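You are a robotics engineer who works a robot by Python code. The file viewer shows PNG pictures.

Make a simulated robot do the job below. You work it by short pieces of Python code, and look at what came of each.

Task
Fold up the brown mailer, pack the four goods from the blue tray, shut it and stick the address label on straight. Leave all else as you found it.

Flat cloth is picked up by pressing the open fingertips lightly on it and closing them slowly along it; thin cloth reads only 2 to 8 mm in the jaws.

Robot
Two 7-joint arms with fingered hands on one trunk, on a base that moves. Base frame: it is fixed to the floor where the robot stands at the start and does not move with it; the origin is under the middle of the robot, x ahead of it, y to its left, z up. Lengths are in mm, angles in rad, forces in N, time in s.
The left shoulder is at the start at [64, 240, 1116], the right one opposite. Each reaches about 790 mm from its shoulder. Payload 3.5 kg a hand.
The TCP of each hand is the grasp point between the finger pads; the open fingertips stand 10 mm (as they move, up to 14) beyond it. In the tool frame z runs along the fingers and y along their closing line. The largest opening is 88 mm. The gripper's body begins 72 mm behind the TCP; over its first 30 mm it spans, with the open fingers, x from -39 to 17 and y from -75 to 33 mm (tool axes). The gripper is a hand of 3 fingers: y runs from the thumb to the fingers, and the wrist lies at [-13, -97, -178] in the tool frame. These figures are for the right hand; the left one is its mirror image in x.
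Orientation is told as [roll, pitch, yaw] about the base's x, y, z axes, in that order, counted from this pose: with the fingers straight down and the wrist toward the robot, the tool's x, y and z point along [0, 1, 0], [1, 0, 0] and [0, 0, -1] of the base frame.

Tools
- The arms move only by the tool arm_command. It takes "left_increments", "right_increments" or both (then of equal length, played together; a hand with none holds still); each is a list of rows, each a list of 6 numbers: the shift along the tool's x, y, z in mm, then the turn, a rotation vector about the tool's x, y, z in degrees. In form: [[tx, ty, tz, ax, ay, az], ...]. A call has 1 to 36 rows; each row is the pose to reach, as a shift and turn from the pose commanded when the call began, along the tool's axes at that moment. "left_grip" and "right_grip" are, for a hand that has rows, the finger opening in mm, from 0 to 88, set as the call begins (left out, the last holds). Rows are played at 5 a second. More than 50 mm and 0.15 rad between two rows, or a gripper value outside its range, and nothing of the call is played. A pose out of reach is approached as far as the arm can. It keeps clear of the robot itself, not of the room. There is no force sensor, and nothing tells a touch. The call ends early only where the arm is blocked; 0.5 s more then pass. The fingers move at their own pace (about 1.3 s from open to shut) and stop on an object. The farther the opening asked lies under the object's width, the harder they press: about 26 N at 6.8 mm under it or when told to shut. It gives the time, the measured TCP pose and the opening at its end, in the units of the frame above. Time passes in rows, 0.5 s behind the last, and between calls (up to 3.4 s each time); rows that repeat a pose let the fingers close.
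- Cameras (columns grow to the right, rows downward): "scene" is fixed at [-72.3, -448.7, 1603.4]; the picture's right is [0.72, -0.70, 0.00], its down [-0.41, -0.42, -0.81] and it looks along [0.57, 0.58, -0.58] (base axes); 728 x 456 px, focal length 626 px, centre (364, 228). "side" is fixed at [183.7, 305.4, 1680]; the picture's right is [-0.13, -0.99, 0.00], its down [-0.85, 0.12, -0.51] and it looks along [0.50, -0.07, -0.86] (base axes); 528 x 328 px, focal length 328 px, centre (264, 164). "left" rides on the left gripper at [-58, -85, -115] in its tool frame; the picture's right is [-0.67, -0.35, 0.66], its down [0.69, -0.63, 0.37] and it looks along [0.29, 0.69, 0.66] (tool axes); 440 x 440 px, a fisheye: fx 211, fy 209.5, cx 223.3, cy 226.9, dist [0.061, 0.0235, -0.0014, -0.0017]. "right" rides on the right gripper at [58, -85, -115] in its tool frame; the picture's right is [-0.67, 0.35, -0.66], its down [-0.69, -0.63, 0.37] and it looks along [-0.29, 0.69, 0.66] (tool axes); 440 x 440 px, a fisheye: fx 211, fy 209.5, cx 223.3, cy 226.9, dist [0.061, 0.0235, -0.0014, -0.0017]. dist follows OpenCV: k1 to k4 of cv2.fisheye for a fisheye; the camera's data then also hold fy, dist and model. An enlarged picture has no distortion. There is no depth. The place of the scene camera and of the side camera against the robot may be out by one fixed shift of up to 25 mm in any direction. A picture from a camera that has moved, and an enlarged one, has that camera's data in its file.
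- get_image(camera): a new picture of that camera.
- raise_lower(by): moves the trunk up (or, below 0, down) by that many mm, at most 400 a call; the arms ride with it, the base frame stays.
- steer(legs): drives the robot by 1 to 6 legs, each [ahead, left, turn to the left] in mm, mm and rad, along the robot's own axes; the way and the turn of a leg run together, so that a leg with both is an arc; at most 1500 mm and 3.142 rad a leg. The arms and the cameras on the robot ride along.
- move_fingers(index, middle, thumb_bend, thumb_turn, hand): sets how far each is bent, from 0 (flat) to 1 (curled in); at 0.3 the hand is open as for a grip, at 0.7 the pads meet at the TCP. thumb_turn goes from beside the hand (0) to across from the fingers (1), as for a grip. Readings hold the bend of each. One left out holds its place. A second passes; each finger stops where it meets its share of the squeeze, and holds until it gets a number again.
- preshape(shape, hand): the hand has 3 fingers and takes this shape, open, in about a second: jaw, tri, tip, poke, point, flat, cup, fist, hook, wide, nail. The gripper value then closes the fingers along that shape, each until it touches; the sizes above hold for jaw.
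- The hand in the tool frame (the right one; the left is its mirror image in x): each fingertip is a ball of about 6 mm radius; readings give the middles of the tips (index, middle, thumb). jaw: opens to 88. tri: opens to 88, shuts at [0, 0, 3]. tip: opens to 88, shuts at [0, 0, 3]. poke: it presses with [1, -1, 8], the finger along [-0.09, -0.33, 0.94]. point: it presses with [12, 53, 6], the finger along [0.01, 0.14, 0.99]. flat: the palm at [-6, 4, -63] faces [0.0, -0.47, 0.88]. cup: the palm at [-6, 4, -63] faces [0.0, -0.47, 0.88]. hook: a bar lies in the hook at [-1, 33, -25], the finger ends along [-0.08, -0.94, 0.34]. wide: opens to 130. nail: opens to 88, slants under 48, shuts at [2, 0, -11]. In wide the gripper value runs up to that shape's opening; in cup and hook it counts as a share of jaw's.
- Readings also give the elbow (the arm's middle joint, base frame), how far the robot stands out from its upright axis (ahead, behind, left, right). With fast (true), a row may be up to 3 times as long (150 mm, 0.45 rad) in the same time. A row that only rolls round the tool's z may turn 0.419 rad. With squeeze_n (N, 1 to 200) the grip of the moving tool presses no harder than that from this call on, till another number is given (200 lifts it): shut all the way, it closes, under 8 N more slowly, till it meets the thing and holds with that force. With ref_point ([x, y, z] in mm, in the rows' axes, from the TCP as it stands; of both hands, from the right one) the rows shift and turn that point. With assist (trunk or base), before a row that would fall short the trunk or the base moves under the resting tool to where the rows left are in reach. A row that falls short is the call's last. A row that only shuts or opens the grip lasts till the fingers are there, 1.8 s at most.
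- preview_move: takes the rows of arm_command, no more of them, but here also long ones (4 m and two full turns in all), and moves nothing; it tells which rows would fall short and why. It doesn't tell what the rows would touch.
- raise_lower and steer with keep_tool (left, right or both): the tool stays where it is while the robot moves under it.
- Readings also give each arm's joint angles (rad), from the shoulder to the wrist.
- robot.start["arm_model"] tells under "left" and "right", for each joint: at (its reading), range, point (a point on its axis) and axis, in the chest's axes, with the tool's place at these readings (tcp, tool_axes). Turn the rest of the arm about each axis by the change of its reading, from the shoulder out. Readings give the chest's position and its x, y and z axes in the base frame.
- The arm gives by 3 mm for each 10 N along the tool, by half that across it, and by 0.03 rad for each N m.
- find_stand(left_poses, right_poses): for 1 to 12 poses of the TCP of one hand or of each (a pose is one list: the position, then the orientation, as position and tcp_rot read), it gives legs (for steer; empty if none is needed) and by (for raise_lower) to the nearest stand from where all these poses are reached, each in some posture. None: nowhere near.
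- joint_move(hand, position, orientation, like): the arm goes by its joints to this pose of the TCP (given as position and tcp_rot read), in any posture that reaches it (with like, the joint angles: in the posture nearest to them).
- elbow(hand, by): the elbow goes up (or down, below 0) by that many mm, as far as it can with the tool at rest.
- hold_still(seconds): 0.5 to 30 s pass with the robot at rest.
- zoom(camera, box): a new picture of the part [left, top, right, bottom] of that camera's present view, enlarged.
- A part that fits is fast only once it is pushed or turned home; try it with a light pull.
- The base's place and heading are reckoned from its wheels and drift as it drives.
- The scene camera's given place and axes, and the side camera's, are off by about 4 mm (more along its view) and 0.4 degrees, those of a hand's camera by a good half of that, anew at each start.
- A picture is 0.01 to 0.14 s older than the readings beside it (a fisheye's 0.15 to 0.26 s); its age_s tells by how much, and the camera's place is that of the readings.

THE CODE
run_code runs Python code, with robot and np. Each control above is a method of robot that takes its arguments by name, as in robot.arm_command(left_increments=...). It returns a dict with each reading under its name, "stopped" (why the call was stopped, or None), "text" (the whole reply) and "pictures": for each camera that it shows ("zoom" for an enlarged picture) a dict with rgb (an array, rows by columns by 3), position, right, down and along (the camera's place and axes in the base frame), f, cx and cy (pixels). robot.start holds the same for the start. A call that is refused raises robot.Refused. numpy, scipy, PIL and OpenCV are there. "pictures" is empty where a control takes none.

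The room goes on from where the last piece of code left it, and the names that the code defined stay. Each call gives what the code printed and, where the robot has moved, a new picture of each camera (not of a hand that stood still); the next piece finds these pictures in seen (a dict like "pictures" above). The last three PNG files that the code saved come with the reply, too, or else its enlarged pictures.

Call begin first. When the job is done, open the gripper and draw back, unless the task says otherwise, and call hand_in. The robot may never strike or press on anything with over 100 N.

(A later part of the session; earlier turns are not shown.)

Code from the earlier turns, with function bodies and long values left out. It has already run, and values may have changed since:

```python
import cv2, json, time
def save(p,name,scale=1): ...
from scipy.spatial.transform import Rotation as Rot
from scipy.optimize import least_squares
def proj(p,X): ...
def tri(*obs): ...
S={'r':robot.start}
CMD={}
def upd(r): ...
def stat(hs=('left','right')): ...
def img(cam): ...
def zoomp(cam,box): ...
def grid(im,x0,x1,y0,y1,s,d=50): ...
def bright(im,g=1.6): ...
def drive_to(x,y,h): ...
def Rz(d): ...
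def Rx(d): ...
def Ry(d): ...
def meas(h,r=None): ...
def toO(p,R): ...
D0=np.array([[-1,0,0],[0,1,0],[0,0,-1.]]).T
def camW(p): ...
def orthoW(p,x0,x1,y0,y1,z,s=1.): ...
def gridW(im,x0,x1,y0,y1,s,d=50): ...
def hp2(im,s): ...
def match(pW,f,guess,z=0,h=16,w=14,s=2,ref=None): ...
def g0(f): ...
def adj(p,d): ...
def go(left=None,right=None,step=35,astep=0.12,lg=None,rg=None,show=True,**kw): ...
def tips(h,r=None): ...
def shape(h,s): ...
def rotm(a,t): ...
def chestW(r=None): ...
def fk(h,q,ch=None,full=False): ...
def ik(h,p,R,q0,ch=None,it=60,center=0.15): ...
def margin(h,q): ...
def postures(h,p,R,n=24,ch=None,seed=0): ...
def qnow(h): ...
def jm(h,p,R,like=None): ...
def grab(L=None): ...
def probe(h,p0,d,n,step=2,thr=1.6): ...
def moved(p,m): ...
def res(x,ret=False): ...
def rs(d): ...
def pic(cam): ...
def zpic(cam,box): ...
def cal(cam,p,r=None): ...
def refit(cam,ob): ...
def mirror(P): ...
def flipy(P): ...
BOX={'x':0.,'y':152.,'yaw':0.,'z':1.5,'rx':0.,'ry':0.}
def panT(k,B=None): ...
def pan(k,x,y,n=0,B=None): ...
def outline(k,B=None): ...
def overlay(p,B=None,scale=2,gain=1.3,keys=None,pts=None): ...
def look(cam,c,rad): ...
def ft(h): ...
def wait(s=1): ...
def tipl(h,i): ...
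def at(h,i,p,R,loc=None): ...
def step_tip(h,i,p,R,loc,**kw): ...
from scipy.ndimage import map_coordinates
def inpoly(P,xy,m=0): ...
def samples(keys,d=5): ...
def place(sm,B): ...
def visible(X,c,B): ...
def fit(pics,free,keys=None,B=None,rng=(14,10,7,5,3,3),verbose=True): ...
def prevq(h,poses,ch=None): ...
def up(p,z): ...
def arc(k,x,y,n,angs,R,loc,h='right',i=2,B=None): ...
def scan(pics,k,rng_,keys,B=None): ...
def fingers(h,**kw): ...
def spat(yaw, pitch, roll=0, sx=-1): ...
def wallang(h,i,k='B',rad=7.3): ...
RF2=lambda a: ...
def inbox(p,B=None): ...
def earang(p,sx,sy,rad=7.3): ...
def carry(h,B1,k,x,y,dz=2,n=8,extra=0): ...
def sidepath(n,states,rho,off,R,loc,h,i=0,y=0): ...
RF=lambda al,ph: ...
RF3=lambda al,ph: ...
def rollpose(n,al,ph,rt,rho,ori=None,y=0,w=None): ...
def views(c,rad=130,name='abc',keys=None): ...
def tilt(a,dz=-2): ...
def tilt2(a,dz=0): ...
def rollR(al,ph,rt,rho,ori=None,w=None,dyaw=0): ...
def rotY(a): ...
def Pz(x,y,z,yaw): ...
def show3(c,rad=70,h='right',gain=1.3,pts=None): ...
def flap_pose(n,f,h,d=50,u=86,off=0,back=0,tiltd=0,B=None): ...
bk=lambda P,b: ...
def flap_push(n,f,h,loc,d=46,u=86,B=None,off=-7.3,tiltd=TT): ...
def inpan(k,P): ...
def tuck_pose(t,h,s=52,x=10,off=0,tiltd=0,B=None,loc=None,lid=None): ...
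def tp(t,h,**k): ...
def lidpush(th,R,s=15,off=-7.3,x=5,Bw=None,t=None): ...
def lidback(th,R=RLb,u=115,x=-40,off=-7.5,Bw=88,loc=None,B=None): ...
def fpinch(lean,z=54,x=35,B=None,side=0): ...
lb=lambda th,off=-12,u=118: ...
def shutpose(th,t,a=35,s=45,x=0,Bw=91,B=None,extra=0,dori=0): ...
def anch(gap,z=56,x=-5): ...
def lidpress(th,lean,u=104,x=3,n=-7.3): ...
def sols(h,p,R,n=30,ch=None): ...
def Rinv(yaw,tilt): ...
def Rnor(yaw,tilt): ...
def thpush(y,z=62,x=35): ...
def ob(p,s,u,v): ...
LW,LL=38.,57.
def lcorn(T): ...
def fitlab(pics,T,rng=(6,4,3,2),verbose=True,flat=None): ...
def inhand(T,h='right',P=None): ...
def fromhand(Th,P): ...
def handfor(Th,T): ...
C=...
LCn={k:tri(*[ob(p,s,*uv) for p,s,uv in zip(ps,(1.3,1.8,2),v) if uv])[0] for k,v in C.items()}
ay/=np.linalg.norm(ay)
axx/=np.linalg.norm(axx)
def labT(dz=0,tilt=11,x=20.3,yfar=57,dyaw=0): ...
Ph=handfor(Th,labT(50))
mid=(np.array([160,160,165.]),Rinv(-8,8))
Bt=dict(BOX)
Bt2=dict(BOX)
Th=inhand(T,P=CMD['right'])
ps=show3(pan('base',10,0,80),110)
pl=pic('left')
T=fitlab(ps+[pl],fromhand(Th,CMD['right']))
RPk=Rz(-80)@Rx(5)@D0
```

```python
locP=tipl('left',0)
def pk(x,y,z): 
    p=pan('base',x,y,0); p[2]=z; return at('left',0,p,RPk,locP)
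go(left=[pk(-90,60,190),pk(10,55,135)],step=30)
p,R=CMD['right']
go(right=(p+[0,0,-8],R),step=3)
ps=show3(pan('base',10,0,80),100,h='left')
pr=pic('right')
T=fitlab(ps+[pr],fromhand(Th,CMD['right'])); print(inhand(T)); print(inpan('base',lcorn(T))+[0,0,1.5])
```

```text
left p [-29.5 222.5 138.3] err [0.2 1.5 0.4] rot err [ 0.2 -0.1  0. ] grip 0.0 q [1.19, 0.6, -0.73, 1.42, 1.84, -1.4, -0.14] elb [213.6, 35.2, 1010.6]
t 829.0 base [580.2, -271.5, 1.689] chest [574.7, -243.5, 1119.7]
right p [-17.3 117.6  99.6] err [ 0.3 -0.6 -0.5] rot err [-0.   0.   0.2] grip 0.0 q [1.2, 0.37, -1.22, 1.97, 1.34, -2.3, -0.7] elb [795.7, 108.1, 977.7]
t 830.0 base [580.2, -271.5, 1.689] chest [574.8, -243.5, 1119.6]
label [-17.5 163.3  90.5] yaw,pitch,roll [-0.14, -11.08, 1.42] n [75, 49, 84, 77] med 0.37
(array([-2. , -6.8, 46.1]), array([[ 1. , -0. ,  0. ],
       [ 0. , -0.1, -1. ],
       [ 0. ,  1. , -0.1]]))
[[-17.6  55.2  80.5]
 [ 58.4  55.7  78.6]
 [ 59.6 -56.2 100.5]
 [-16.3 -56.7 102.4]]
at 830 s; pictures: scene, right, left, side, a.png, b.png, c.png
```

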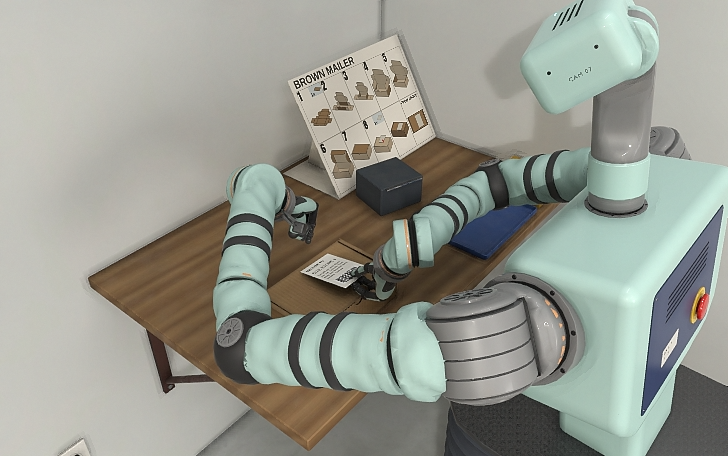

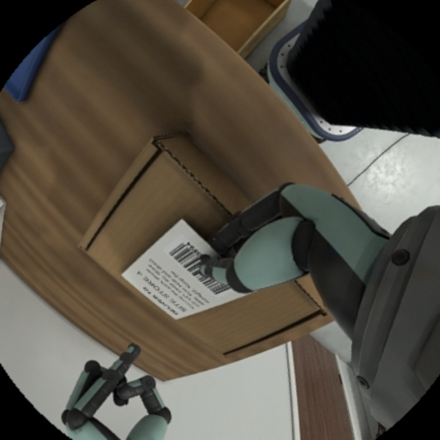

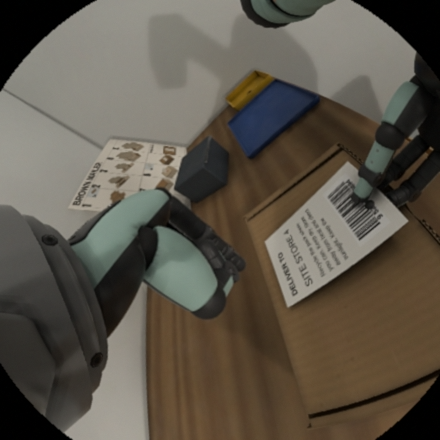

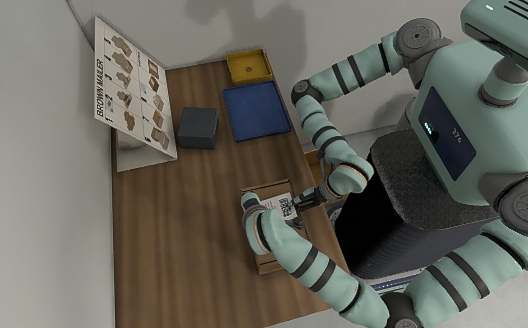

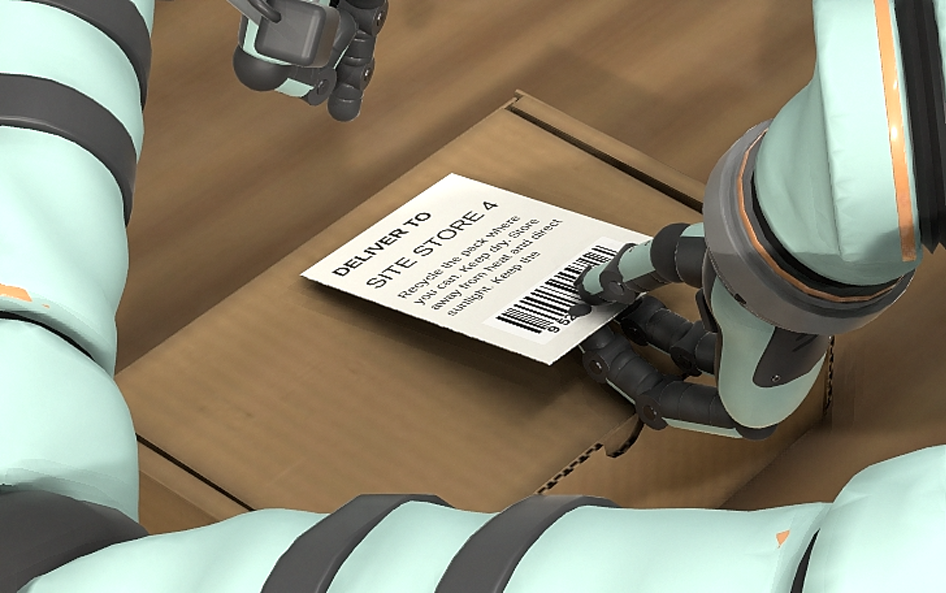

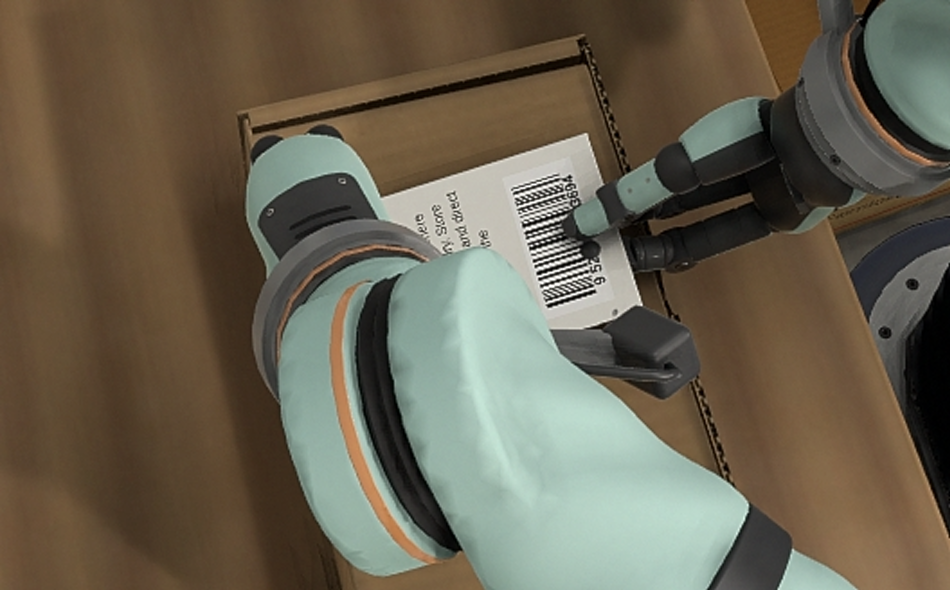

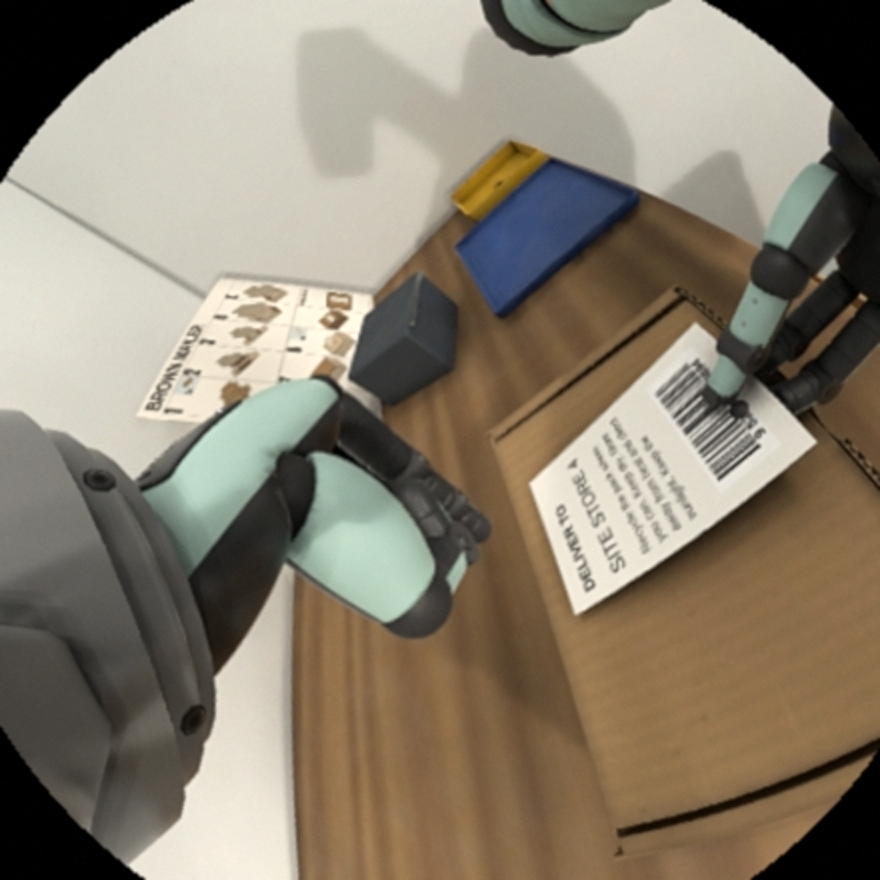

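```python
BOX.update(x=-38.5,y=164.1,yaw=-0.6)
Th=inhand(T,P=CMD['right'])
Pd=handfor(Th,labT(0,tilt=11.5,yfar=57.5)); print(Pd[0]-CMD['right'][0])
go(right=Pd,step=1.5)
go(left=[pk(20,49,110),pk(20,49,90)],step=12)
ps=show3(pan('base',10,0,80),100,h='left')
pr=pic('right')
T=fitlab(ps+[pr],fromhand(Th,CMD['right'])); print(inhand(T)); print(inpan('base',lcorn(T))+[0,0,1.5]); print(inpan('base',tips('left')[0])+[0,0,1.5])
```

```text
[-1.1  2.3 -3.3]
right p [-18.8 119.   98.1] err [-0.1 -1.5  1.3] rot err [-0.   0.4  0.1] grip 0.0 q [1.21, 0.36, -1.22, 1.95, 1.36, -2.32, -0.69] elb [791.8, 106.0, 978.1]
t 830.7 base [580.2, -271.5, 1.689] chest [574.0, -246.1, 1119.6]
left p [-18.9 217.8  93.6] err [1.1 3.  0.7] rot err [ 0.3 -0.   0. ] grip 0.0 q [1.12, 0.54, -0.75, 1.39, 1.76, -1.32, -0.2] elb [222.2, 28.6, 987.1]
t 832.8 base [580.2, -271.5, 1.689] chest [574.2, -246.3, 1119.5]
label [-17.2 165.2  89.3] yaw,pitch,roll [-0.47, -11.64, -1.85] n [71, 40, 80, 75] med 0.46
(array([-1.1, -7.9, 46.1]), array([[ 1. , -0. ,  0. ],
       [ 0. , -0.1, -1. ],
       [ 0. ,  1. , -0.1]]))
[[-16.8  56.8  76.6]
 [ 59.1  57.4  79. ]
 [ 59.4 -54.2 102. ]
 [-16.6 -54.9  99.6]]
[21.  52.  90.7]
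at 833 s; pictures: scene, right, left, side, a.png, b.png, c.png
```

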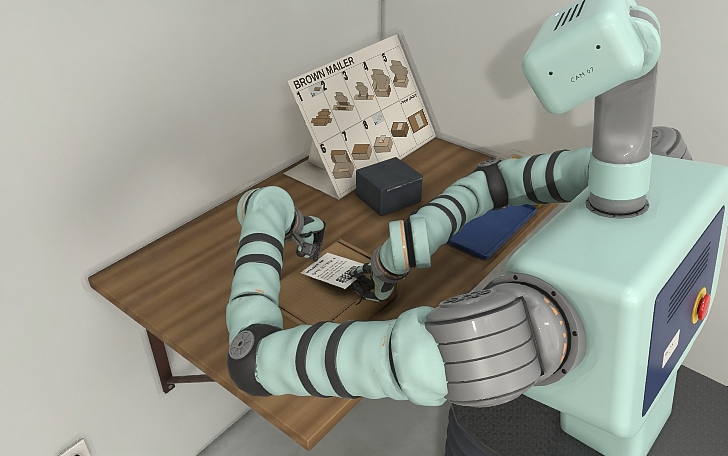

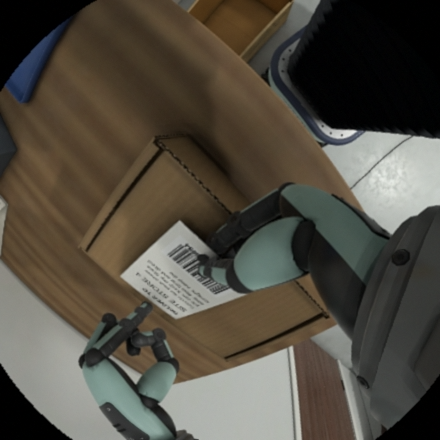

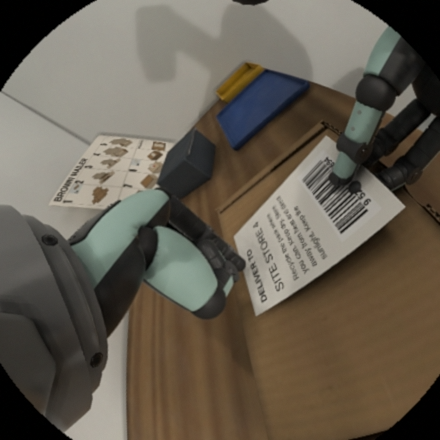

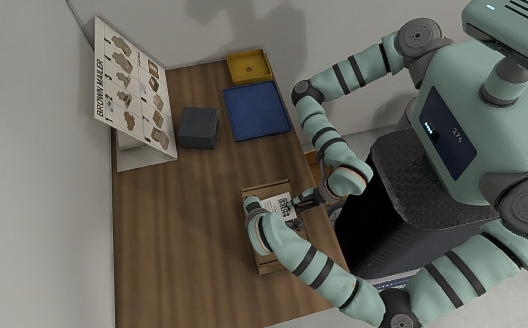

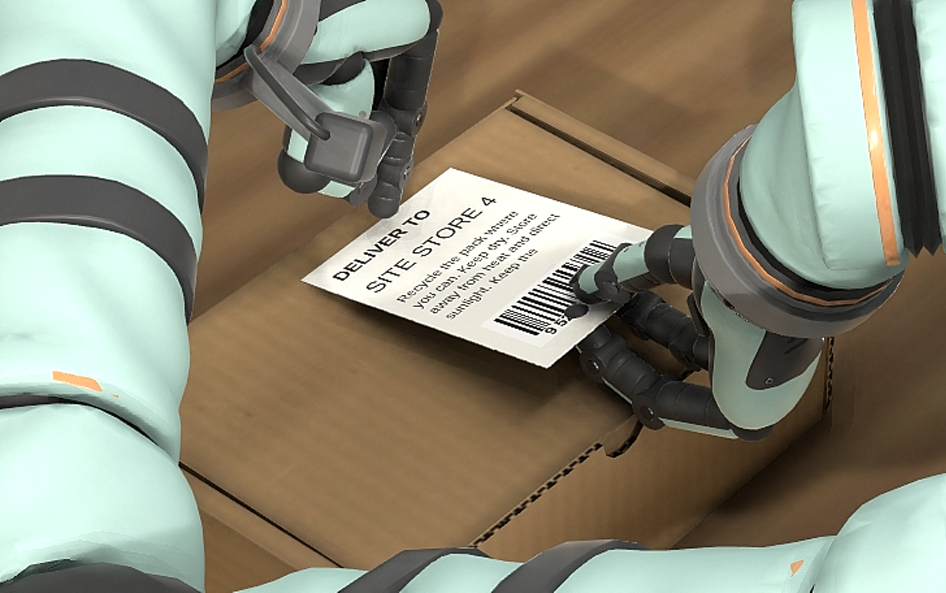

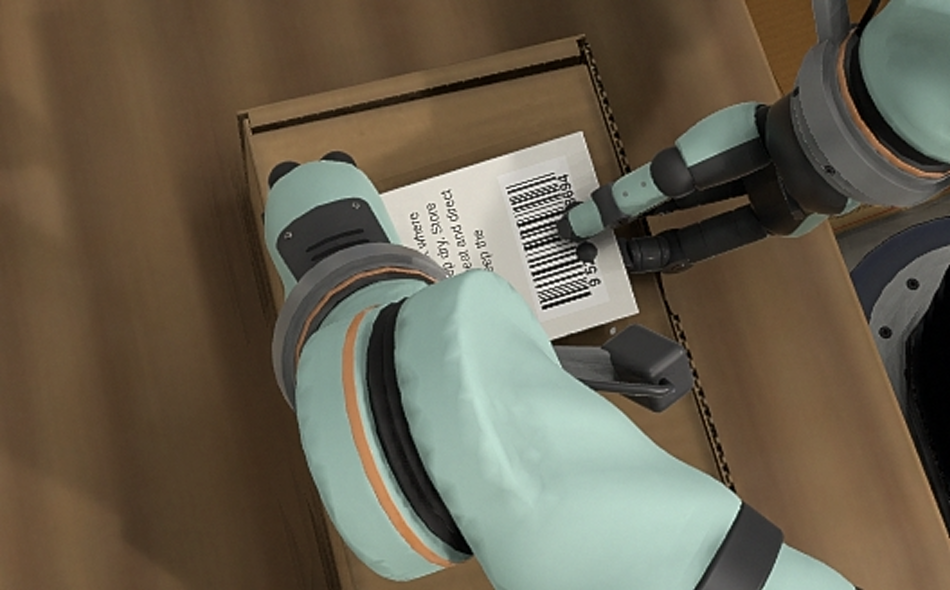

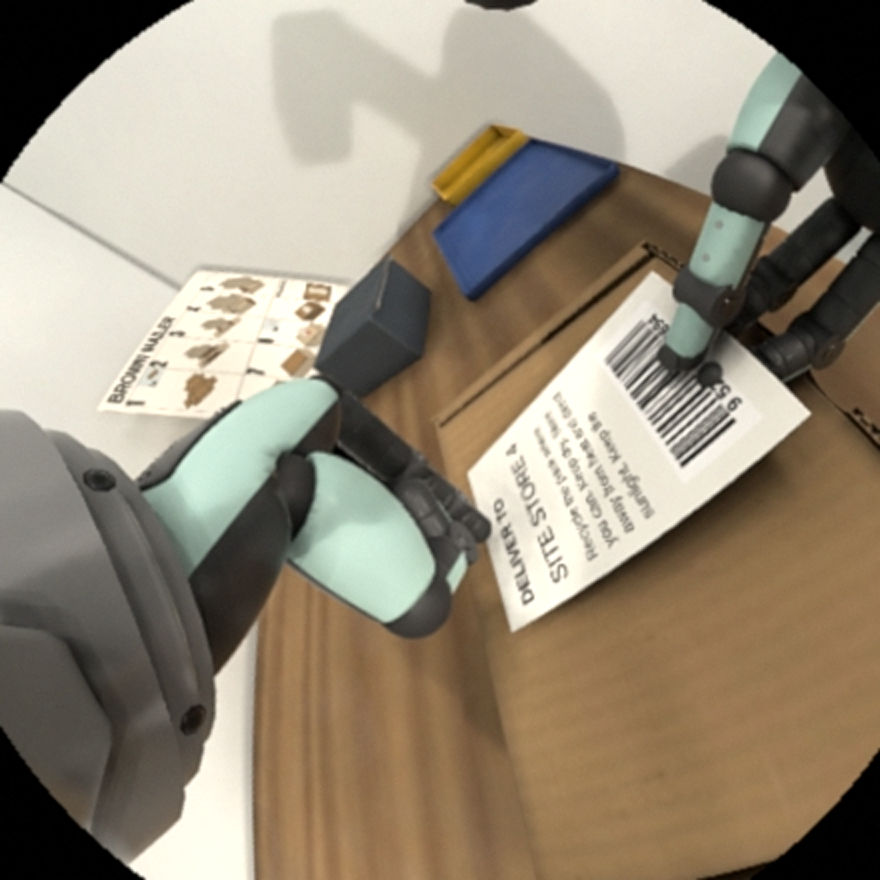

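```python
go(left=[pk(19.5,45,87),pk(19.5,45,82.3)],step=2)
print(inpan('base',tips('left')[0])+[0,0,1.5], S['r']['right_bend'])
pl=pic('left'); pr=pic('right'); pc=look('scene',pan('base',10,0,80),100)
T=fitlab([pc,pl,pr],T); print(inpan('base',lcorn(T))+[0,0,1.5])
save(overlay(pc,keys=[],scale=1.3),'a.png'); save(overlay(pl,keys=[],scale=2),'b.png'); save(overlay(pr,keys=[],scale=2),'c.png')
```

```text
left p [-18.3 214.4  88.1] err [2.2 3.5 2.9] rot err [ 0.3 -0.   0. ] grip 0.0 q [1.11, 0.54, -0.75, 1.4, 1.74, -1.31, -0.21] elb [219.5, 24.9, 981.6]
t 834.1 base [580.2, -271.5, 1.689] chest [574.2, -246.3, 1119.5]
[20.7 48.7 84.3] [0.71, 0.71, 0.71, 1.0]
label [-16.8 165.9  88.7] yaw,pitch,roll [-0.44, -12.1, -1.09] n [65, 70, 66] med 0.42
[[-16.5  57.5  76. ]
 [ 59.5  58.   77.4]
 [ 59.8 -53.4 101.3]
 [-16.2 -53.9  99.9]]
at 834 s; pictures: scene, left, side, a.png, b.png, c.png
```

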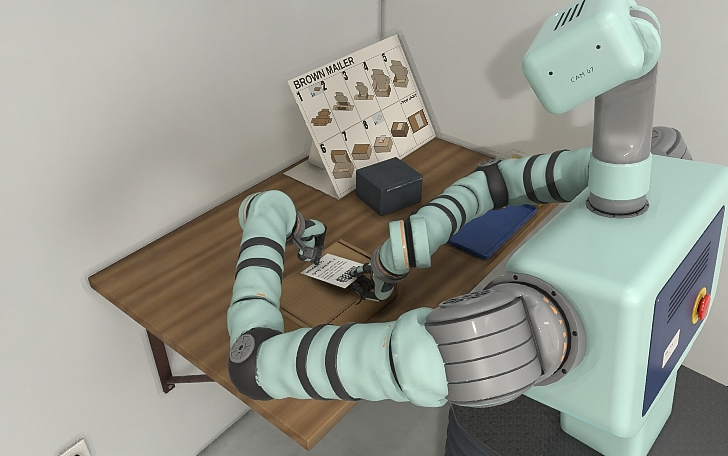

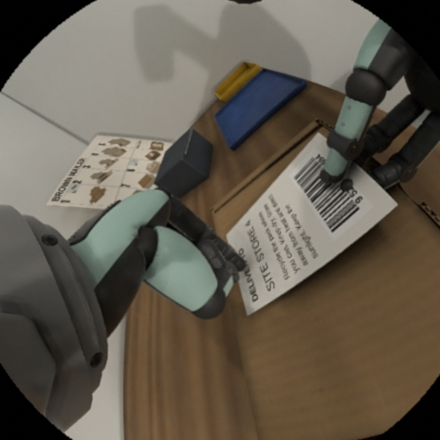

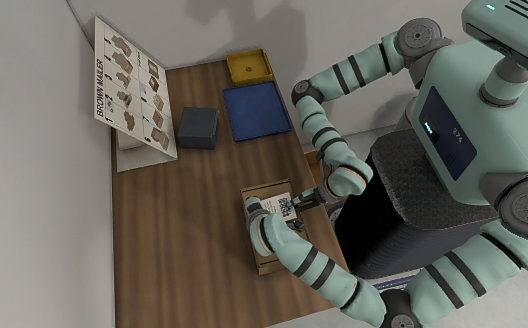

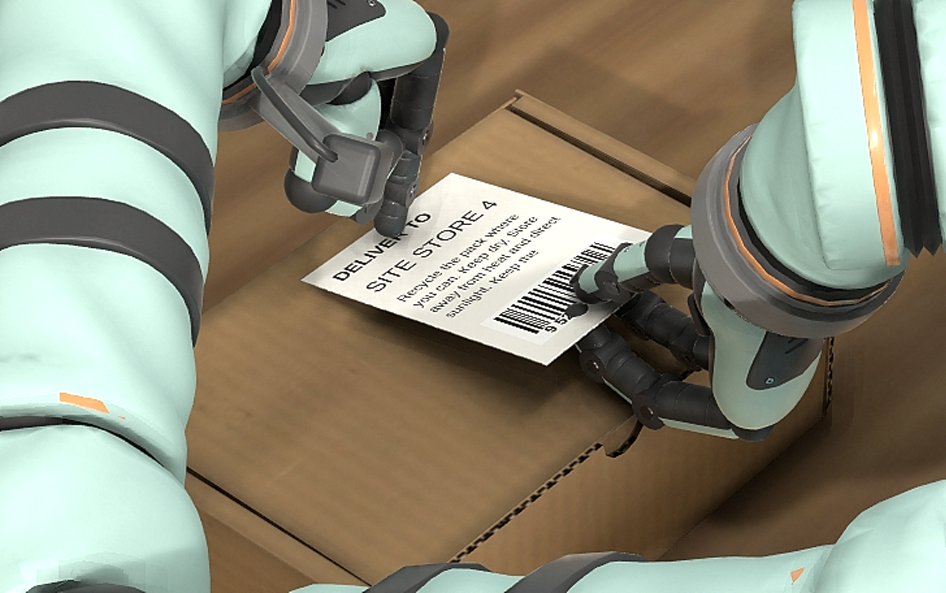

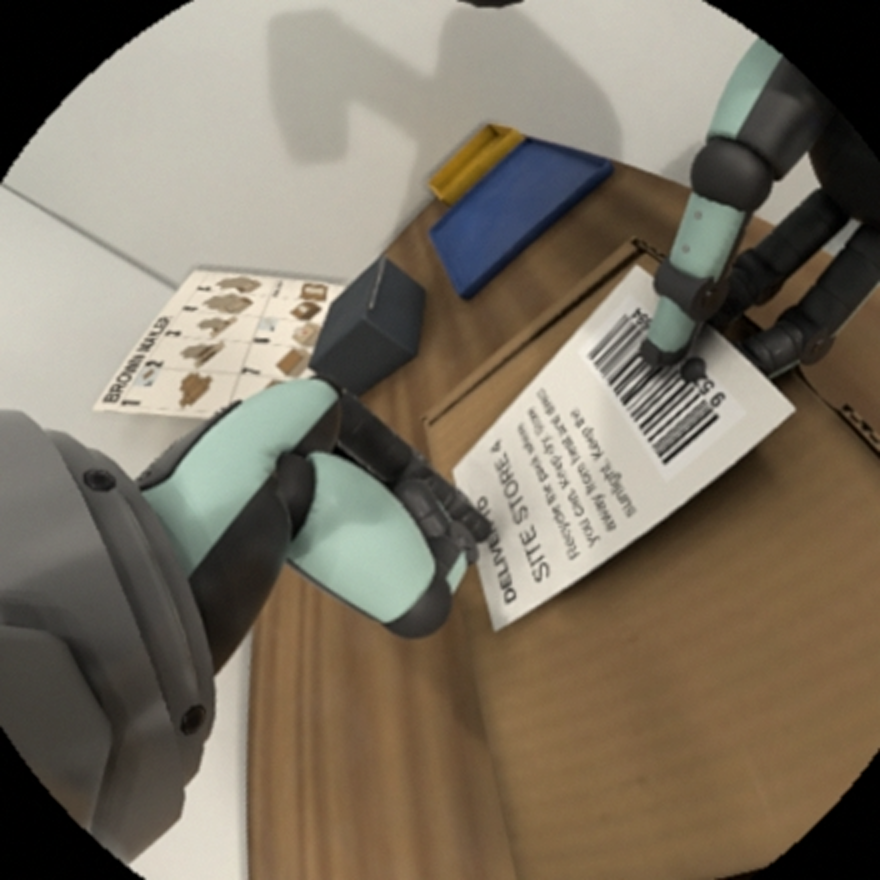

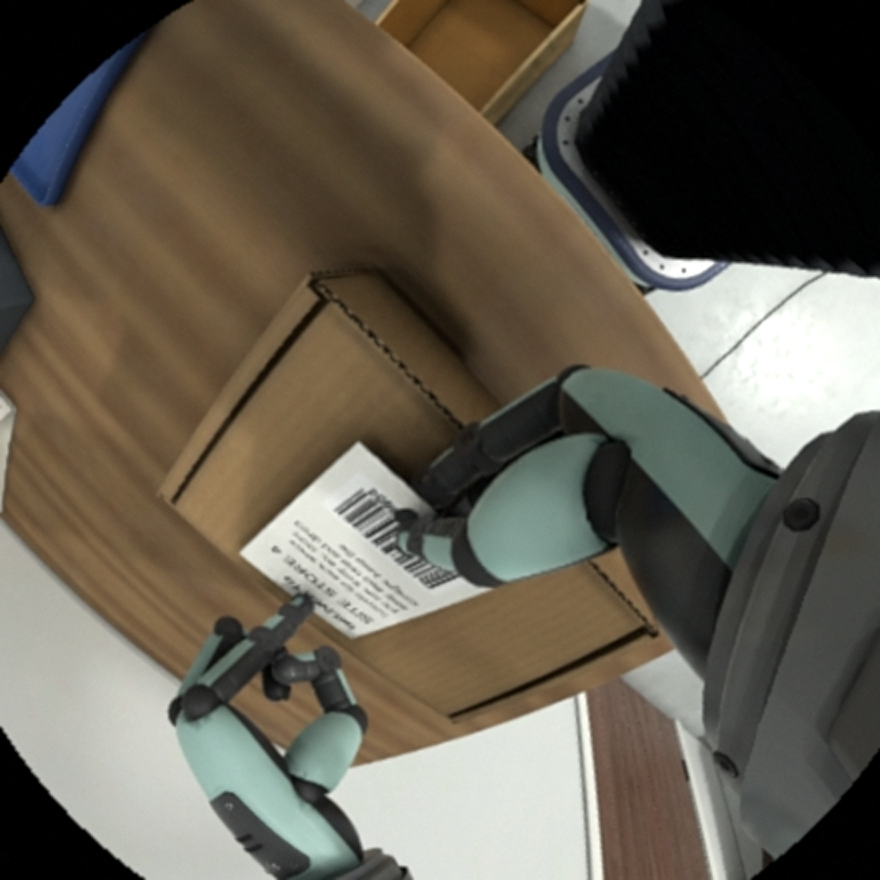

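```python
def lchk():
    global T
    pl=pic('left'); pr=pic('right'); pc=look('scene',pan('base',10,0,80),100)
    save(overlay(pc,keys=[],scale=1.3),'a.png'); save(overlay(pl,keys=[],scale=2),'b.png'); save(overlay(pr,keys=[],scale=2),'c.png')
    T=fitlab([pc,pl,pr],T,rng=(10,6,4,3,2)); print(inpan('base',lcorn(T))+[0,0,1.5])
    print('L tip',inpan('base',tips('left')[0])+[0,0,1.5],'R tips',(inpan('base',tips('right'))+[0,0,1.5]).tolist())
    return [pc,pl,pr]
fingers('right',thumb_bend=0.58)
stat()
ps=lchk()
```

```text
right ([[7.7, 3.5, 3.0], [-8.7, 1.0, 1.6], [0.2, -21.0, 3.5]], [0.71, 0.72, 0.6, 1.0], 10.5)
left p [-18.5 214.   88.1] err [1.9 3.2 2.9] rot err [ 0.3 -0.   0. ] grip 0.0 q [1.1, 0.55, -0.75, 1.41, 1.74, -1.31, -0.2] elb [218.7, 26.0, 981.8]
right p [-18.  119.9  98. ] err [ 0.6 -0.6  1.2] rot err [-0.4  0.1  0.2] grip 10.5 q [1.21, 0.36, -1.22, 1.94, 1.37, -2.31, -0.7] elb [789.8, 104.2, 980.3]
t 835.3 base [580.2, -271.5, 1.689] chest [574.1, -245.7, 1119.5]
label [-16.8 165.7  90.1] yaw,pitch,roll [-0.87, -14.17, -0.3] n [63, 66, 64] med 0.18
[[-16.1  57.3  75.9]
 [ 59.9  57.   76.3]
 [ 59.4 -53.5 104.2]
 [-16.6 -53.3 103.8]]
L tip [21.5 47.7 85.5] R tips [[28.9, -42.6, 94.0], [12.3, -42.6, 96.1], [20.5, -33.4, 116.4]]
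at 835 s; pictures: scene, right, side, a.png, b.png, c.png
```

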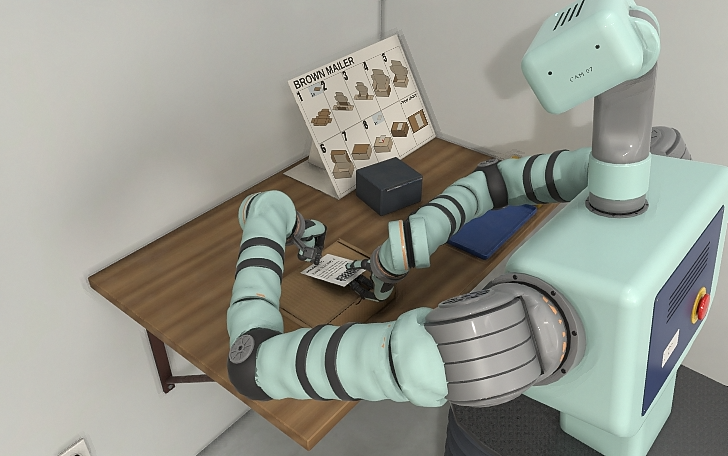

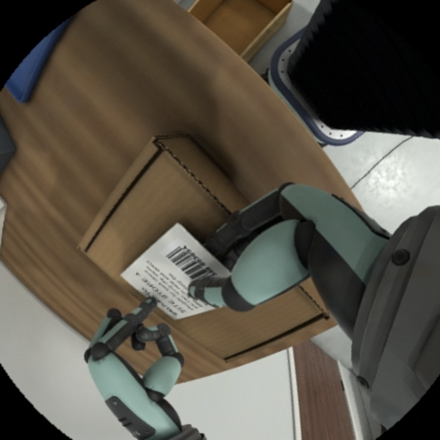

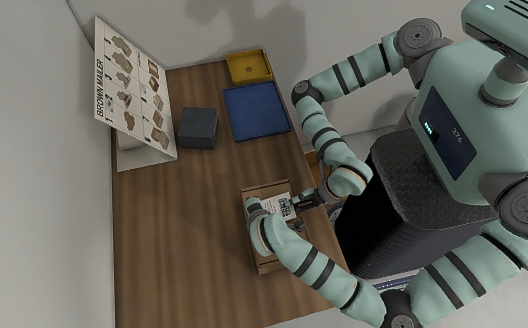

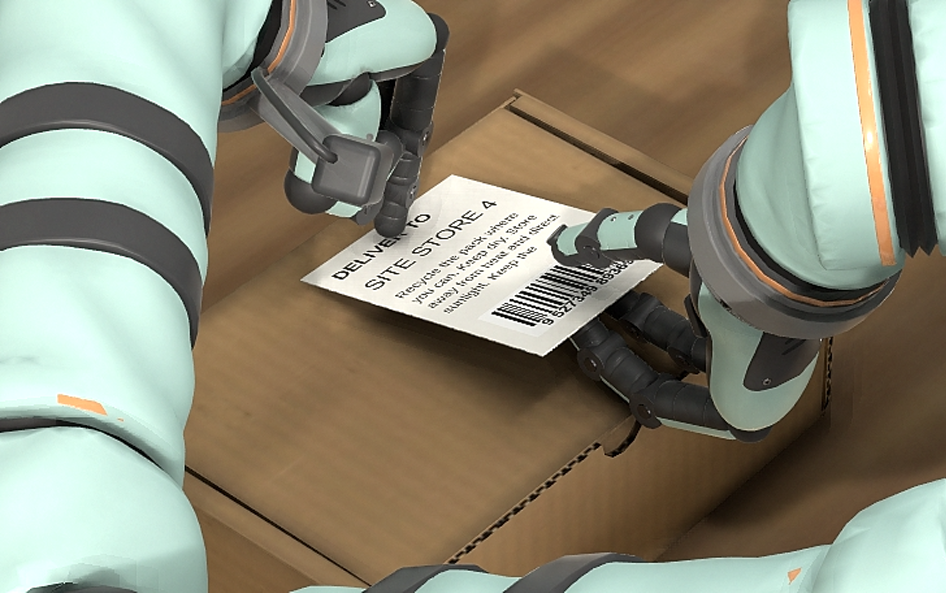

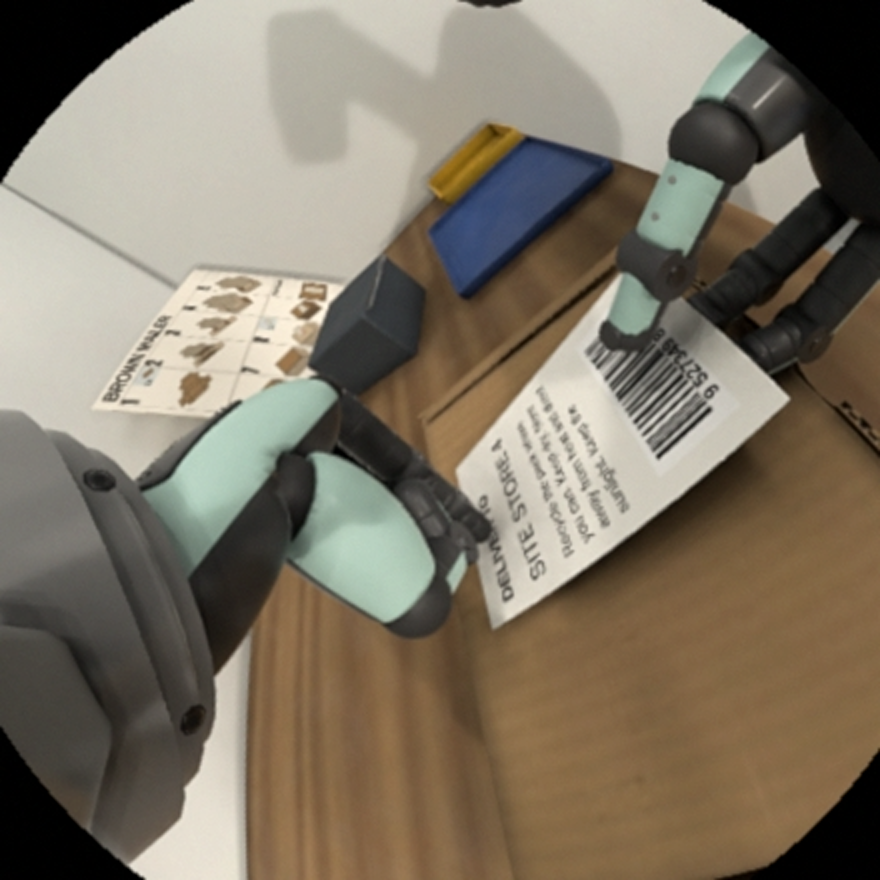

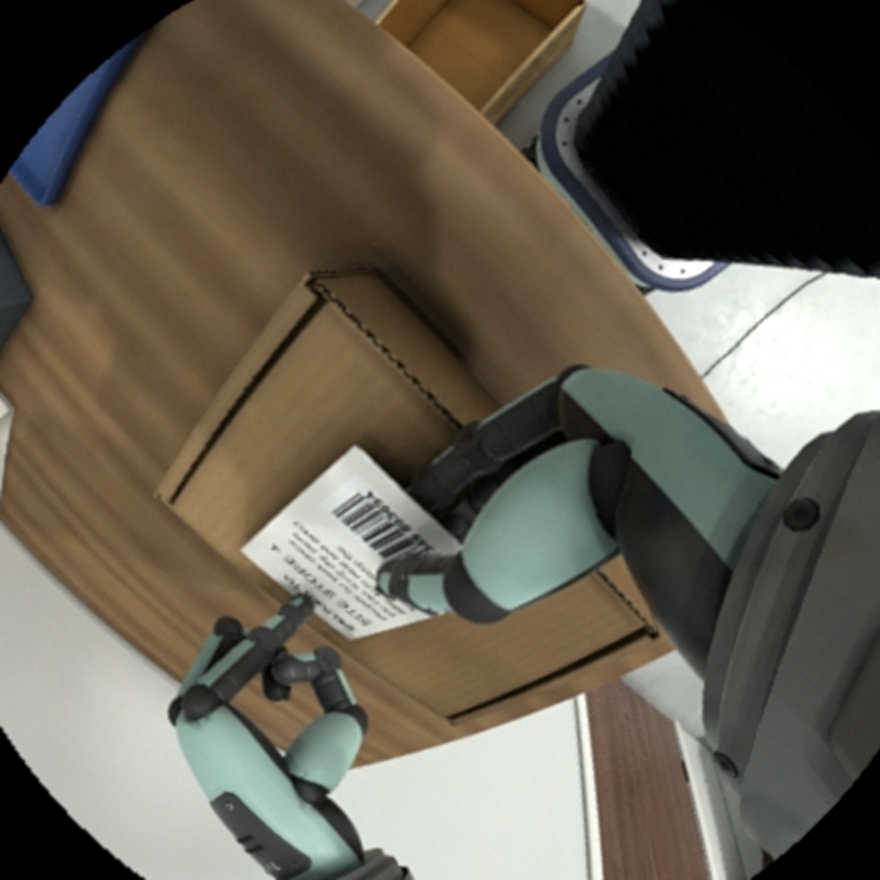

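```python
p0,R0=CMD['right']; ey=Rz(BOX['yaw'])[:,1]
def wd(b,d): return (p0-ey*b-np.array([0,0,d]),R0)
go(right=[wd(5,0),wd(10,2)],step=2)
ps=lchk()
```

```text
right p [-18.  110.1  95. ] err [ 0.7 -0.3  0.2] rot err [ 57.   51.4 -77.8] grip 9.7 q [1.21, 0.35, -1.24, 1.97, 1.38, -2.34, -0.65] elb [791.0, 99.7, 977.0]
t 836.8 base [580.2, -271.5, 1.689] chest [574.0, -244.8, 1120.4]
label [-16.9 164.1  88.6] yaw,pitch,roll [-0.75, -11.91, 0.34] n [67, 68, 50] med 0.39
[[-16.3  56.1  77.1]
 [ 59.7  55.8  76.6]
 [ 59.4 -55.7 100.1]
 [-16.6 -55.4 100.6]]
L tip [17.5 53.3 86.7] R tips [[22.8, -52.8, 86.2], [22.3, -49.0, 102.4], [30.0, -70.0, 102.8]]
at 837 s; pictures: scene, right, side, a.png, b.png, c.png
```

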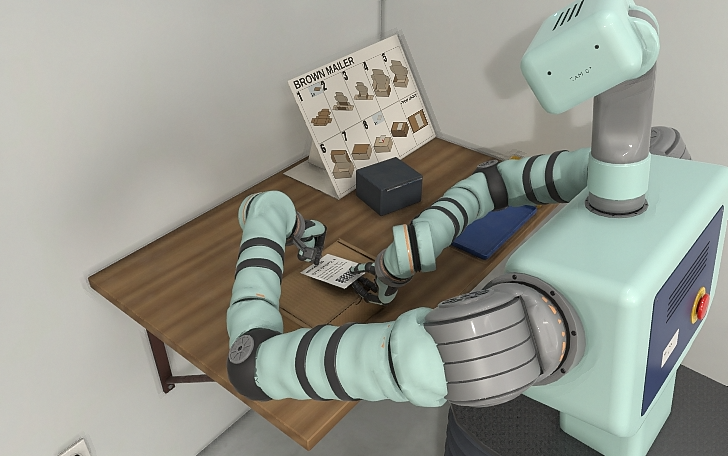

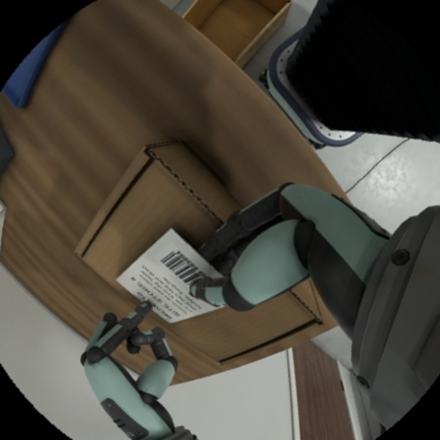

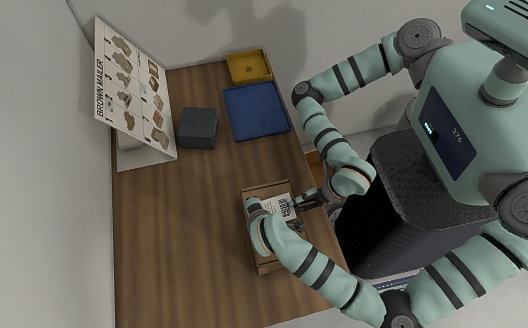

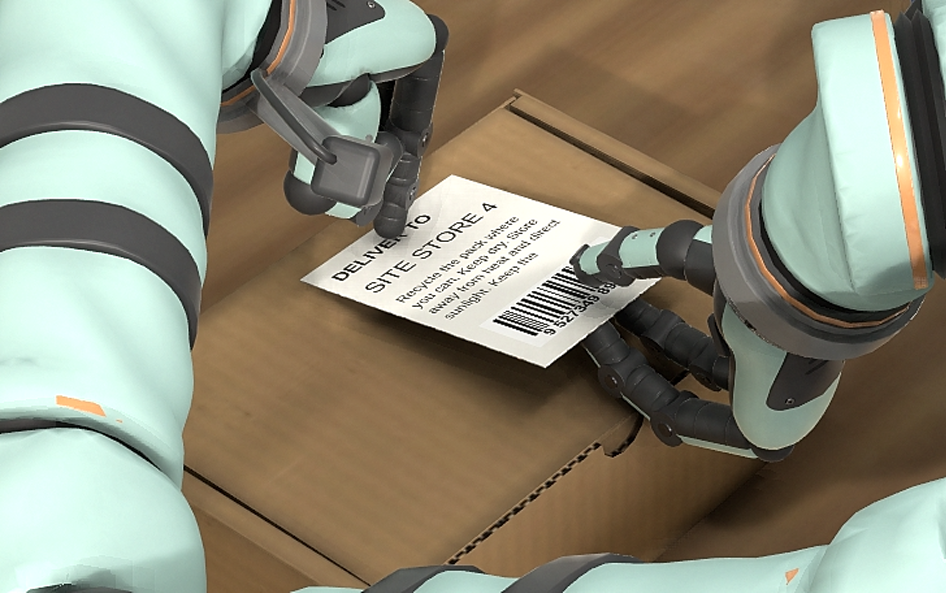

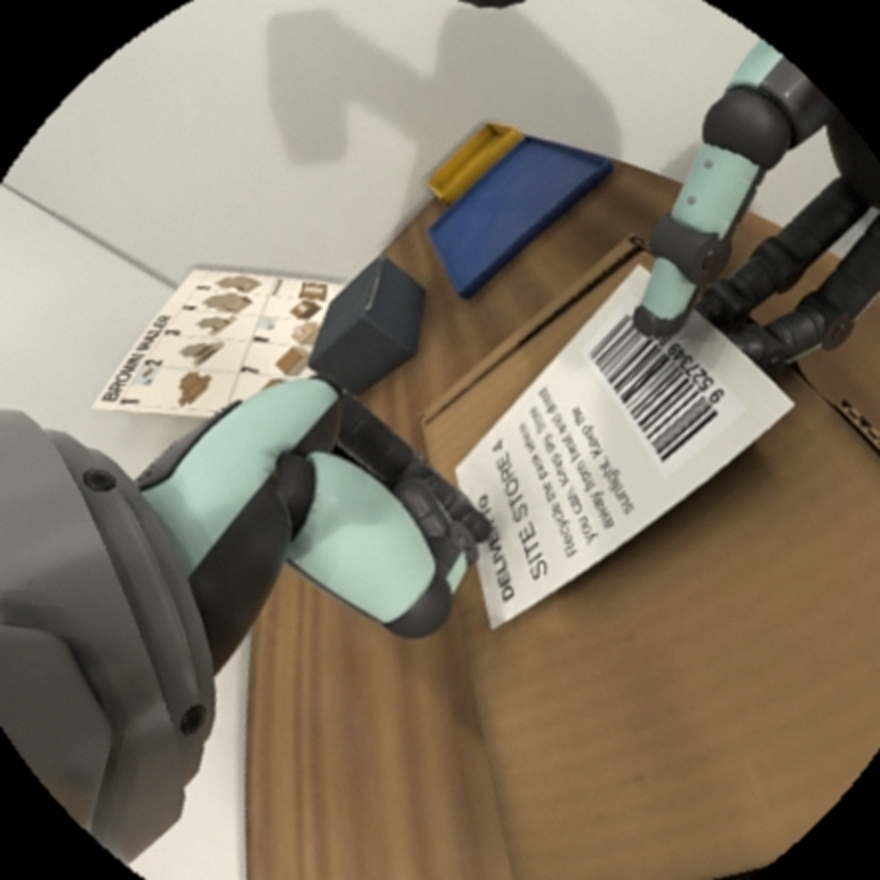

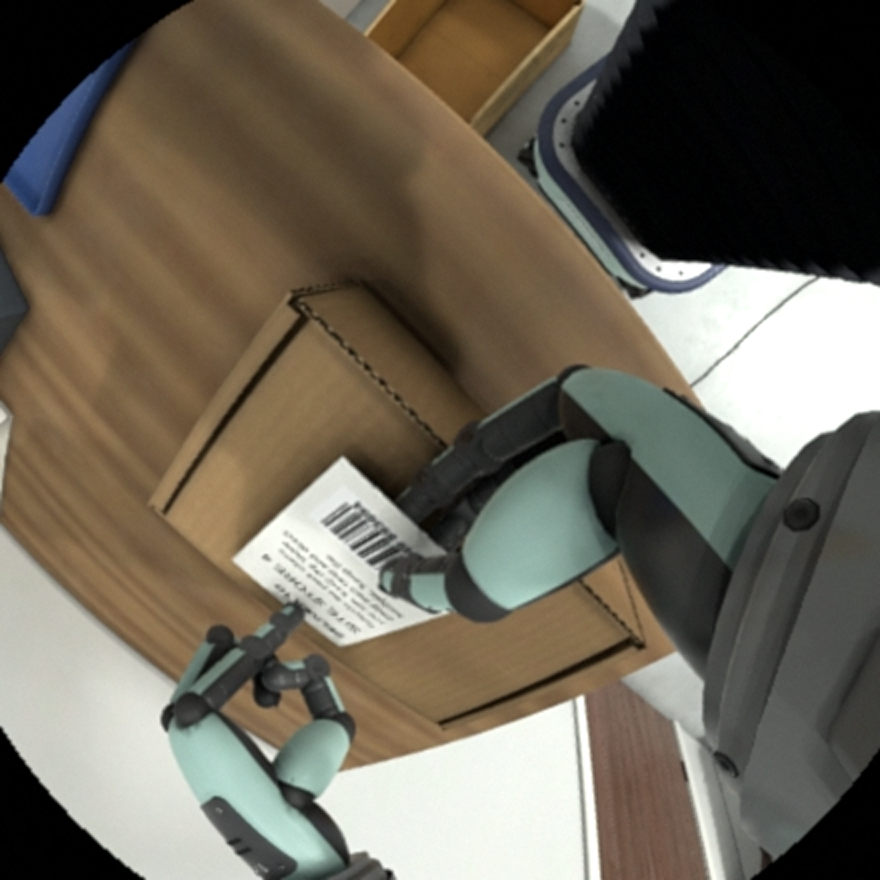

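```python
import types
for n,f in list(globals().items()):
    if isinstance(f,types.FunctionType) and f.__globals__ is globals():
        def names(c): 
            s=set(c.co_names)
            for k in c.co_consts:
                if isinstance(k,types.CodeType): s|=names(k)
            return s
        hit=names(f.__code__)&{'R0','p0','H','L','C','P','m','h','ax','wx','q0','qt','s','e','la','Ln','mid','LC','LY','Rp','Pp','Ph','Pd','ey','ay','q','p','R','o','k','v','a','b'}
        if hit: print(n,hit)
```

```text
rpy2R {'R0'}
R2rpy {'R0'}
tilt {'ax'}
tilt2 {'ax'}
wd {'R0', 'ey', 'p0'}
at 837 s; pictures: none, as the robot has not moved
```

```python
Rwd=R0.copy(); pwd=p0.copy()
def wd(b,d): return (pwd-ey*b-np.array([0,0,d]),Rwd)
R0=np.array([[0,1,0],[1,0,0],[0,0,-1.]])
stat()
print('L tip',inpan('base',tips('left')[0])+[0,0,1.5],'R tips',(inpan('base',tips('right'))+[0,0,1.5]).tolist())
```

```text
left p [-18.5 214.2  87.7] err [2.  3.4 2.5] rot err [ 0.2 -0.1  0. ] grip 0.0 q [1.1, 0.55, -0.75, 1.41, 1.74, -1.31, -0.2] elb [220.4, 25.7, 981.6]
right p [-18.  110.1  95. ] err [ 0.7 -0.3  0.2] rot err [-0.2  0.1  0.3] grip 9.7 q [1.21, 0.35, -1.24, 1.97, 1.38, -2.34, -0.65] elb [791.0, 99.7, 977.0]
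t 836.8 base [580.2, -271.5, 1.689] chest [574.0, -244.8, 1120.4]
L tip [19.7 48.8 84.3] R tips [[29.0, -52.3, 91.0], [12.5, -52.4, 93.1], [19.5, -44.0, 112.5]]
at 837 s; pictures: none, as the robot has not moved
```

```python
go(right=[wd(12,4),wd(14,6),wd(16,7.5),wd(18,8.5),wd(20,9),wd(22,9),wd(25,9),wd(29,9),wd(36,8)],
   left=[pk(19.5,45,z) for z in (82.1,81.9,81.7,81.5,81.2,81,80.8,80.8,80.8)],step=8)
T=(T[0]-[0,1,12],Rz(-0.7)@Rx(1))
ps=lchk()
```

```text
left p [-18.8 213.5  84.2] err [1.6 2.6 0.5] rot err [ 0.3 -0.   0. ] grip 0.0 q [1.1, 0.54, -0.75, 1.4, 1.74, -1.31, -0.21] elb [217.9, 24.5, 979.8]
right p [-17.1  83.9  89.8] err [ 1.9 -0.6  1. ] rot err [-0.2  0.   0.1] grip 9.7 q [1.18, 0.34, -1.28, 2.03, 1.42, -2.43, -0.53] elb [787.2, 97.4, 968.1]
t 839.1 base [580.2, -271.5, 1.689] chest [575.1, -244.3, 1119.3]
label [-16.6 164.   74.6] yaw,pitch,roll [-0.63, 1.66, 0.13] n [77, 83, 71] med 0.21
[[-16.   57.1  76.4]
 [ 60.   57.   76.2]
 [ 59.9 -56.9  72.9]
 [-16.1 -56.9  73.1]]
L tip [18.4 47.1 81.6] R tips [[30.2, -78.6, 85.8], [14.1, -78.7, 87.2], [21.2, -71.5, 108.8]]
at 839 s; pictures: scene, right, side, a.png, b.png, c.png
```

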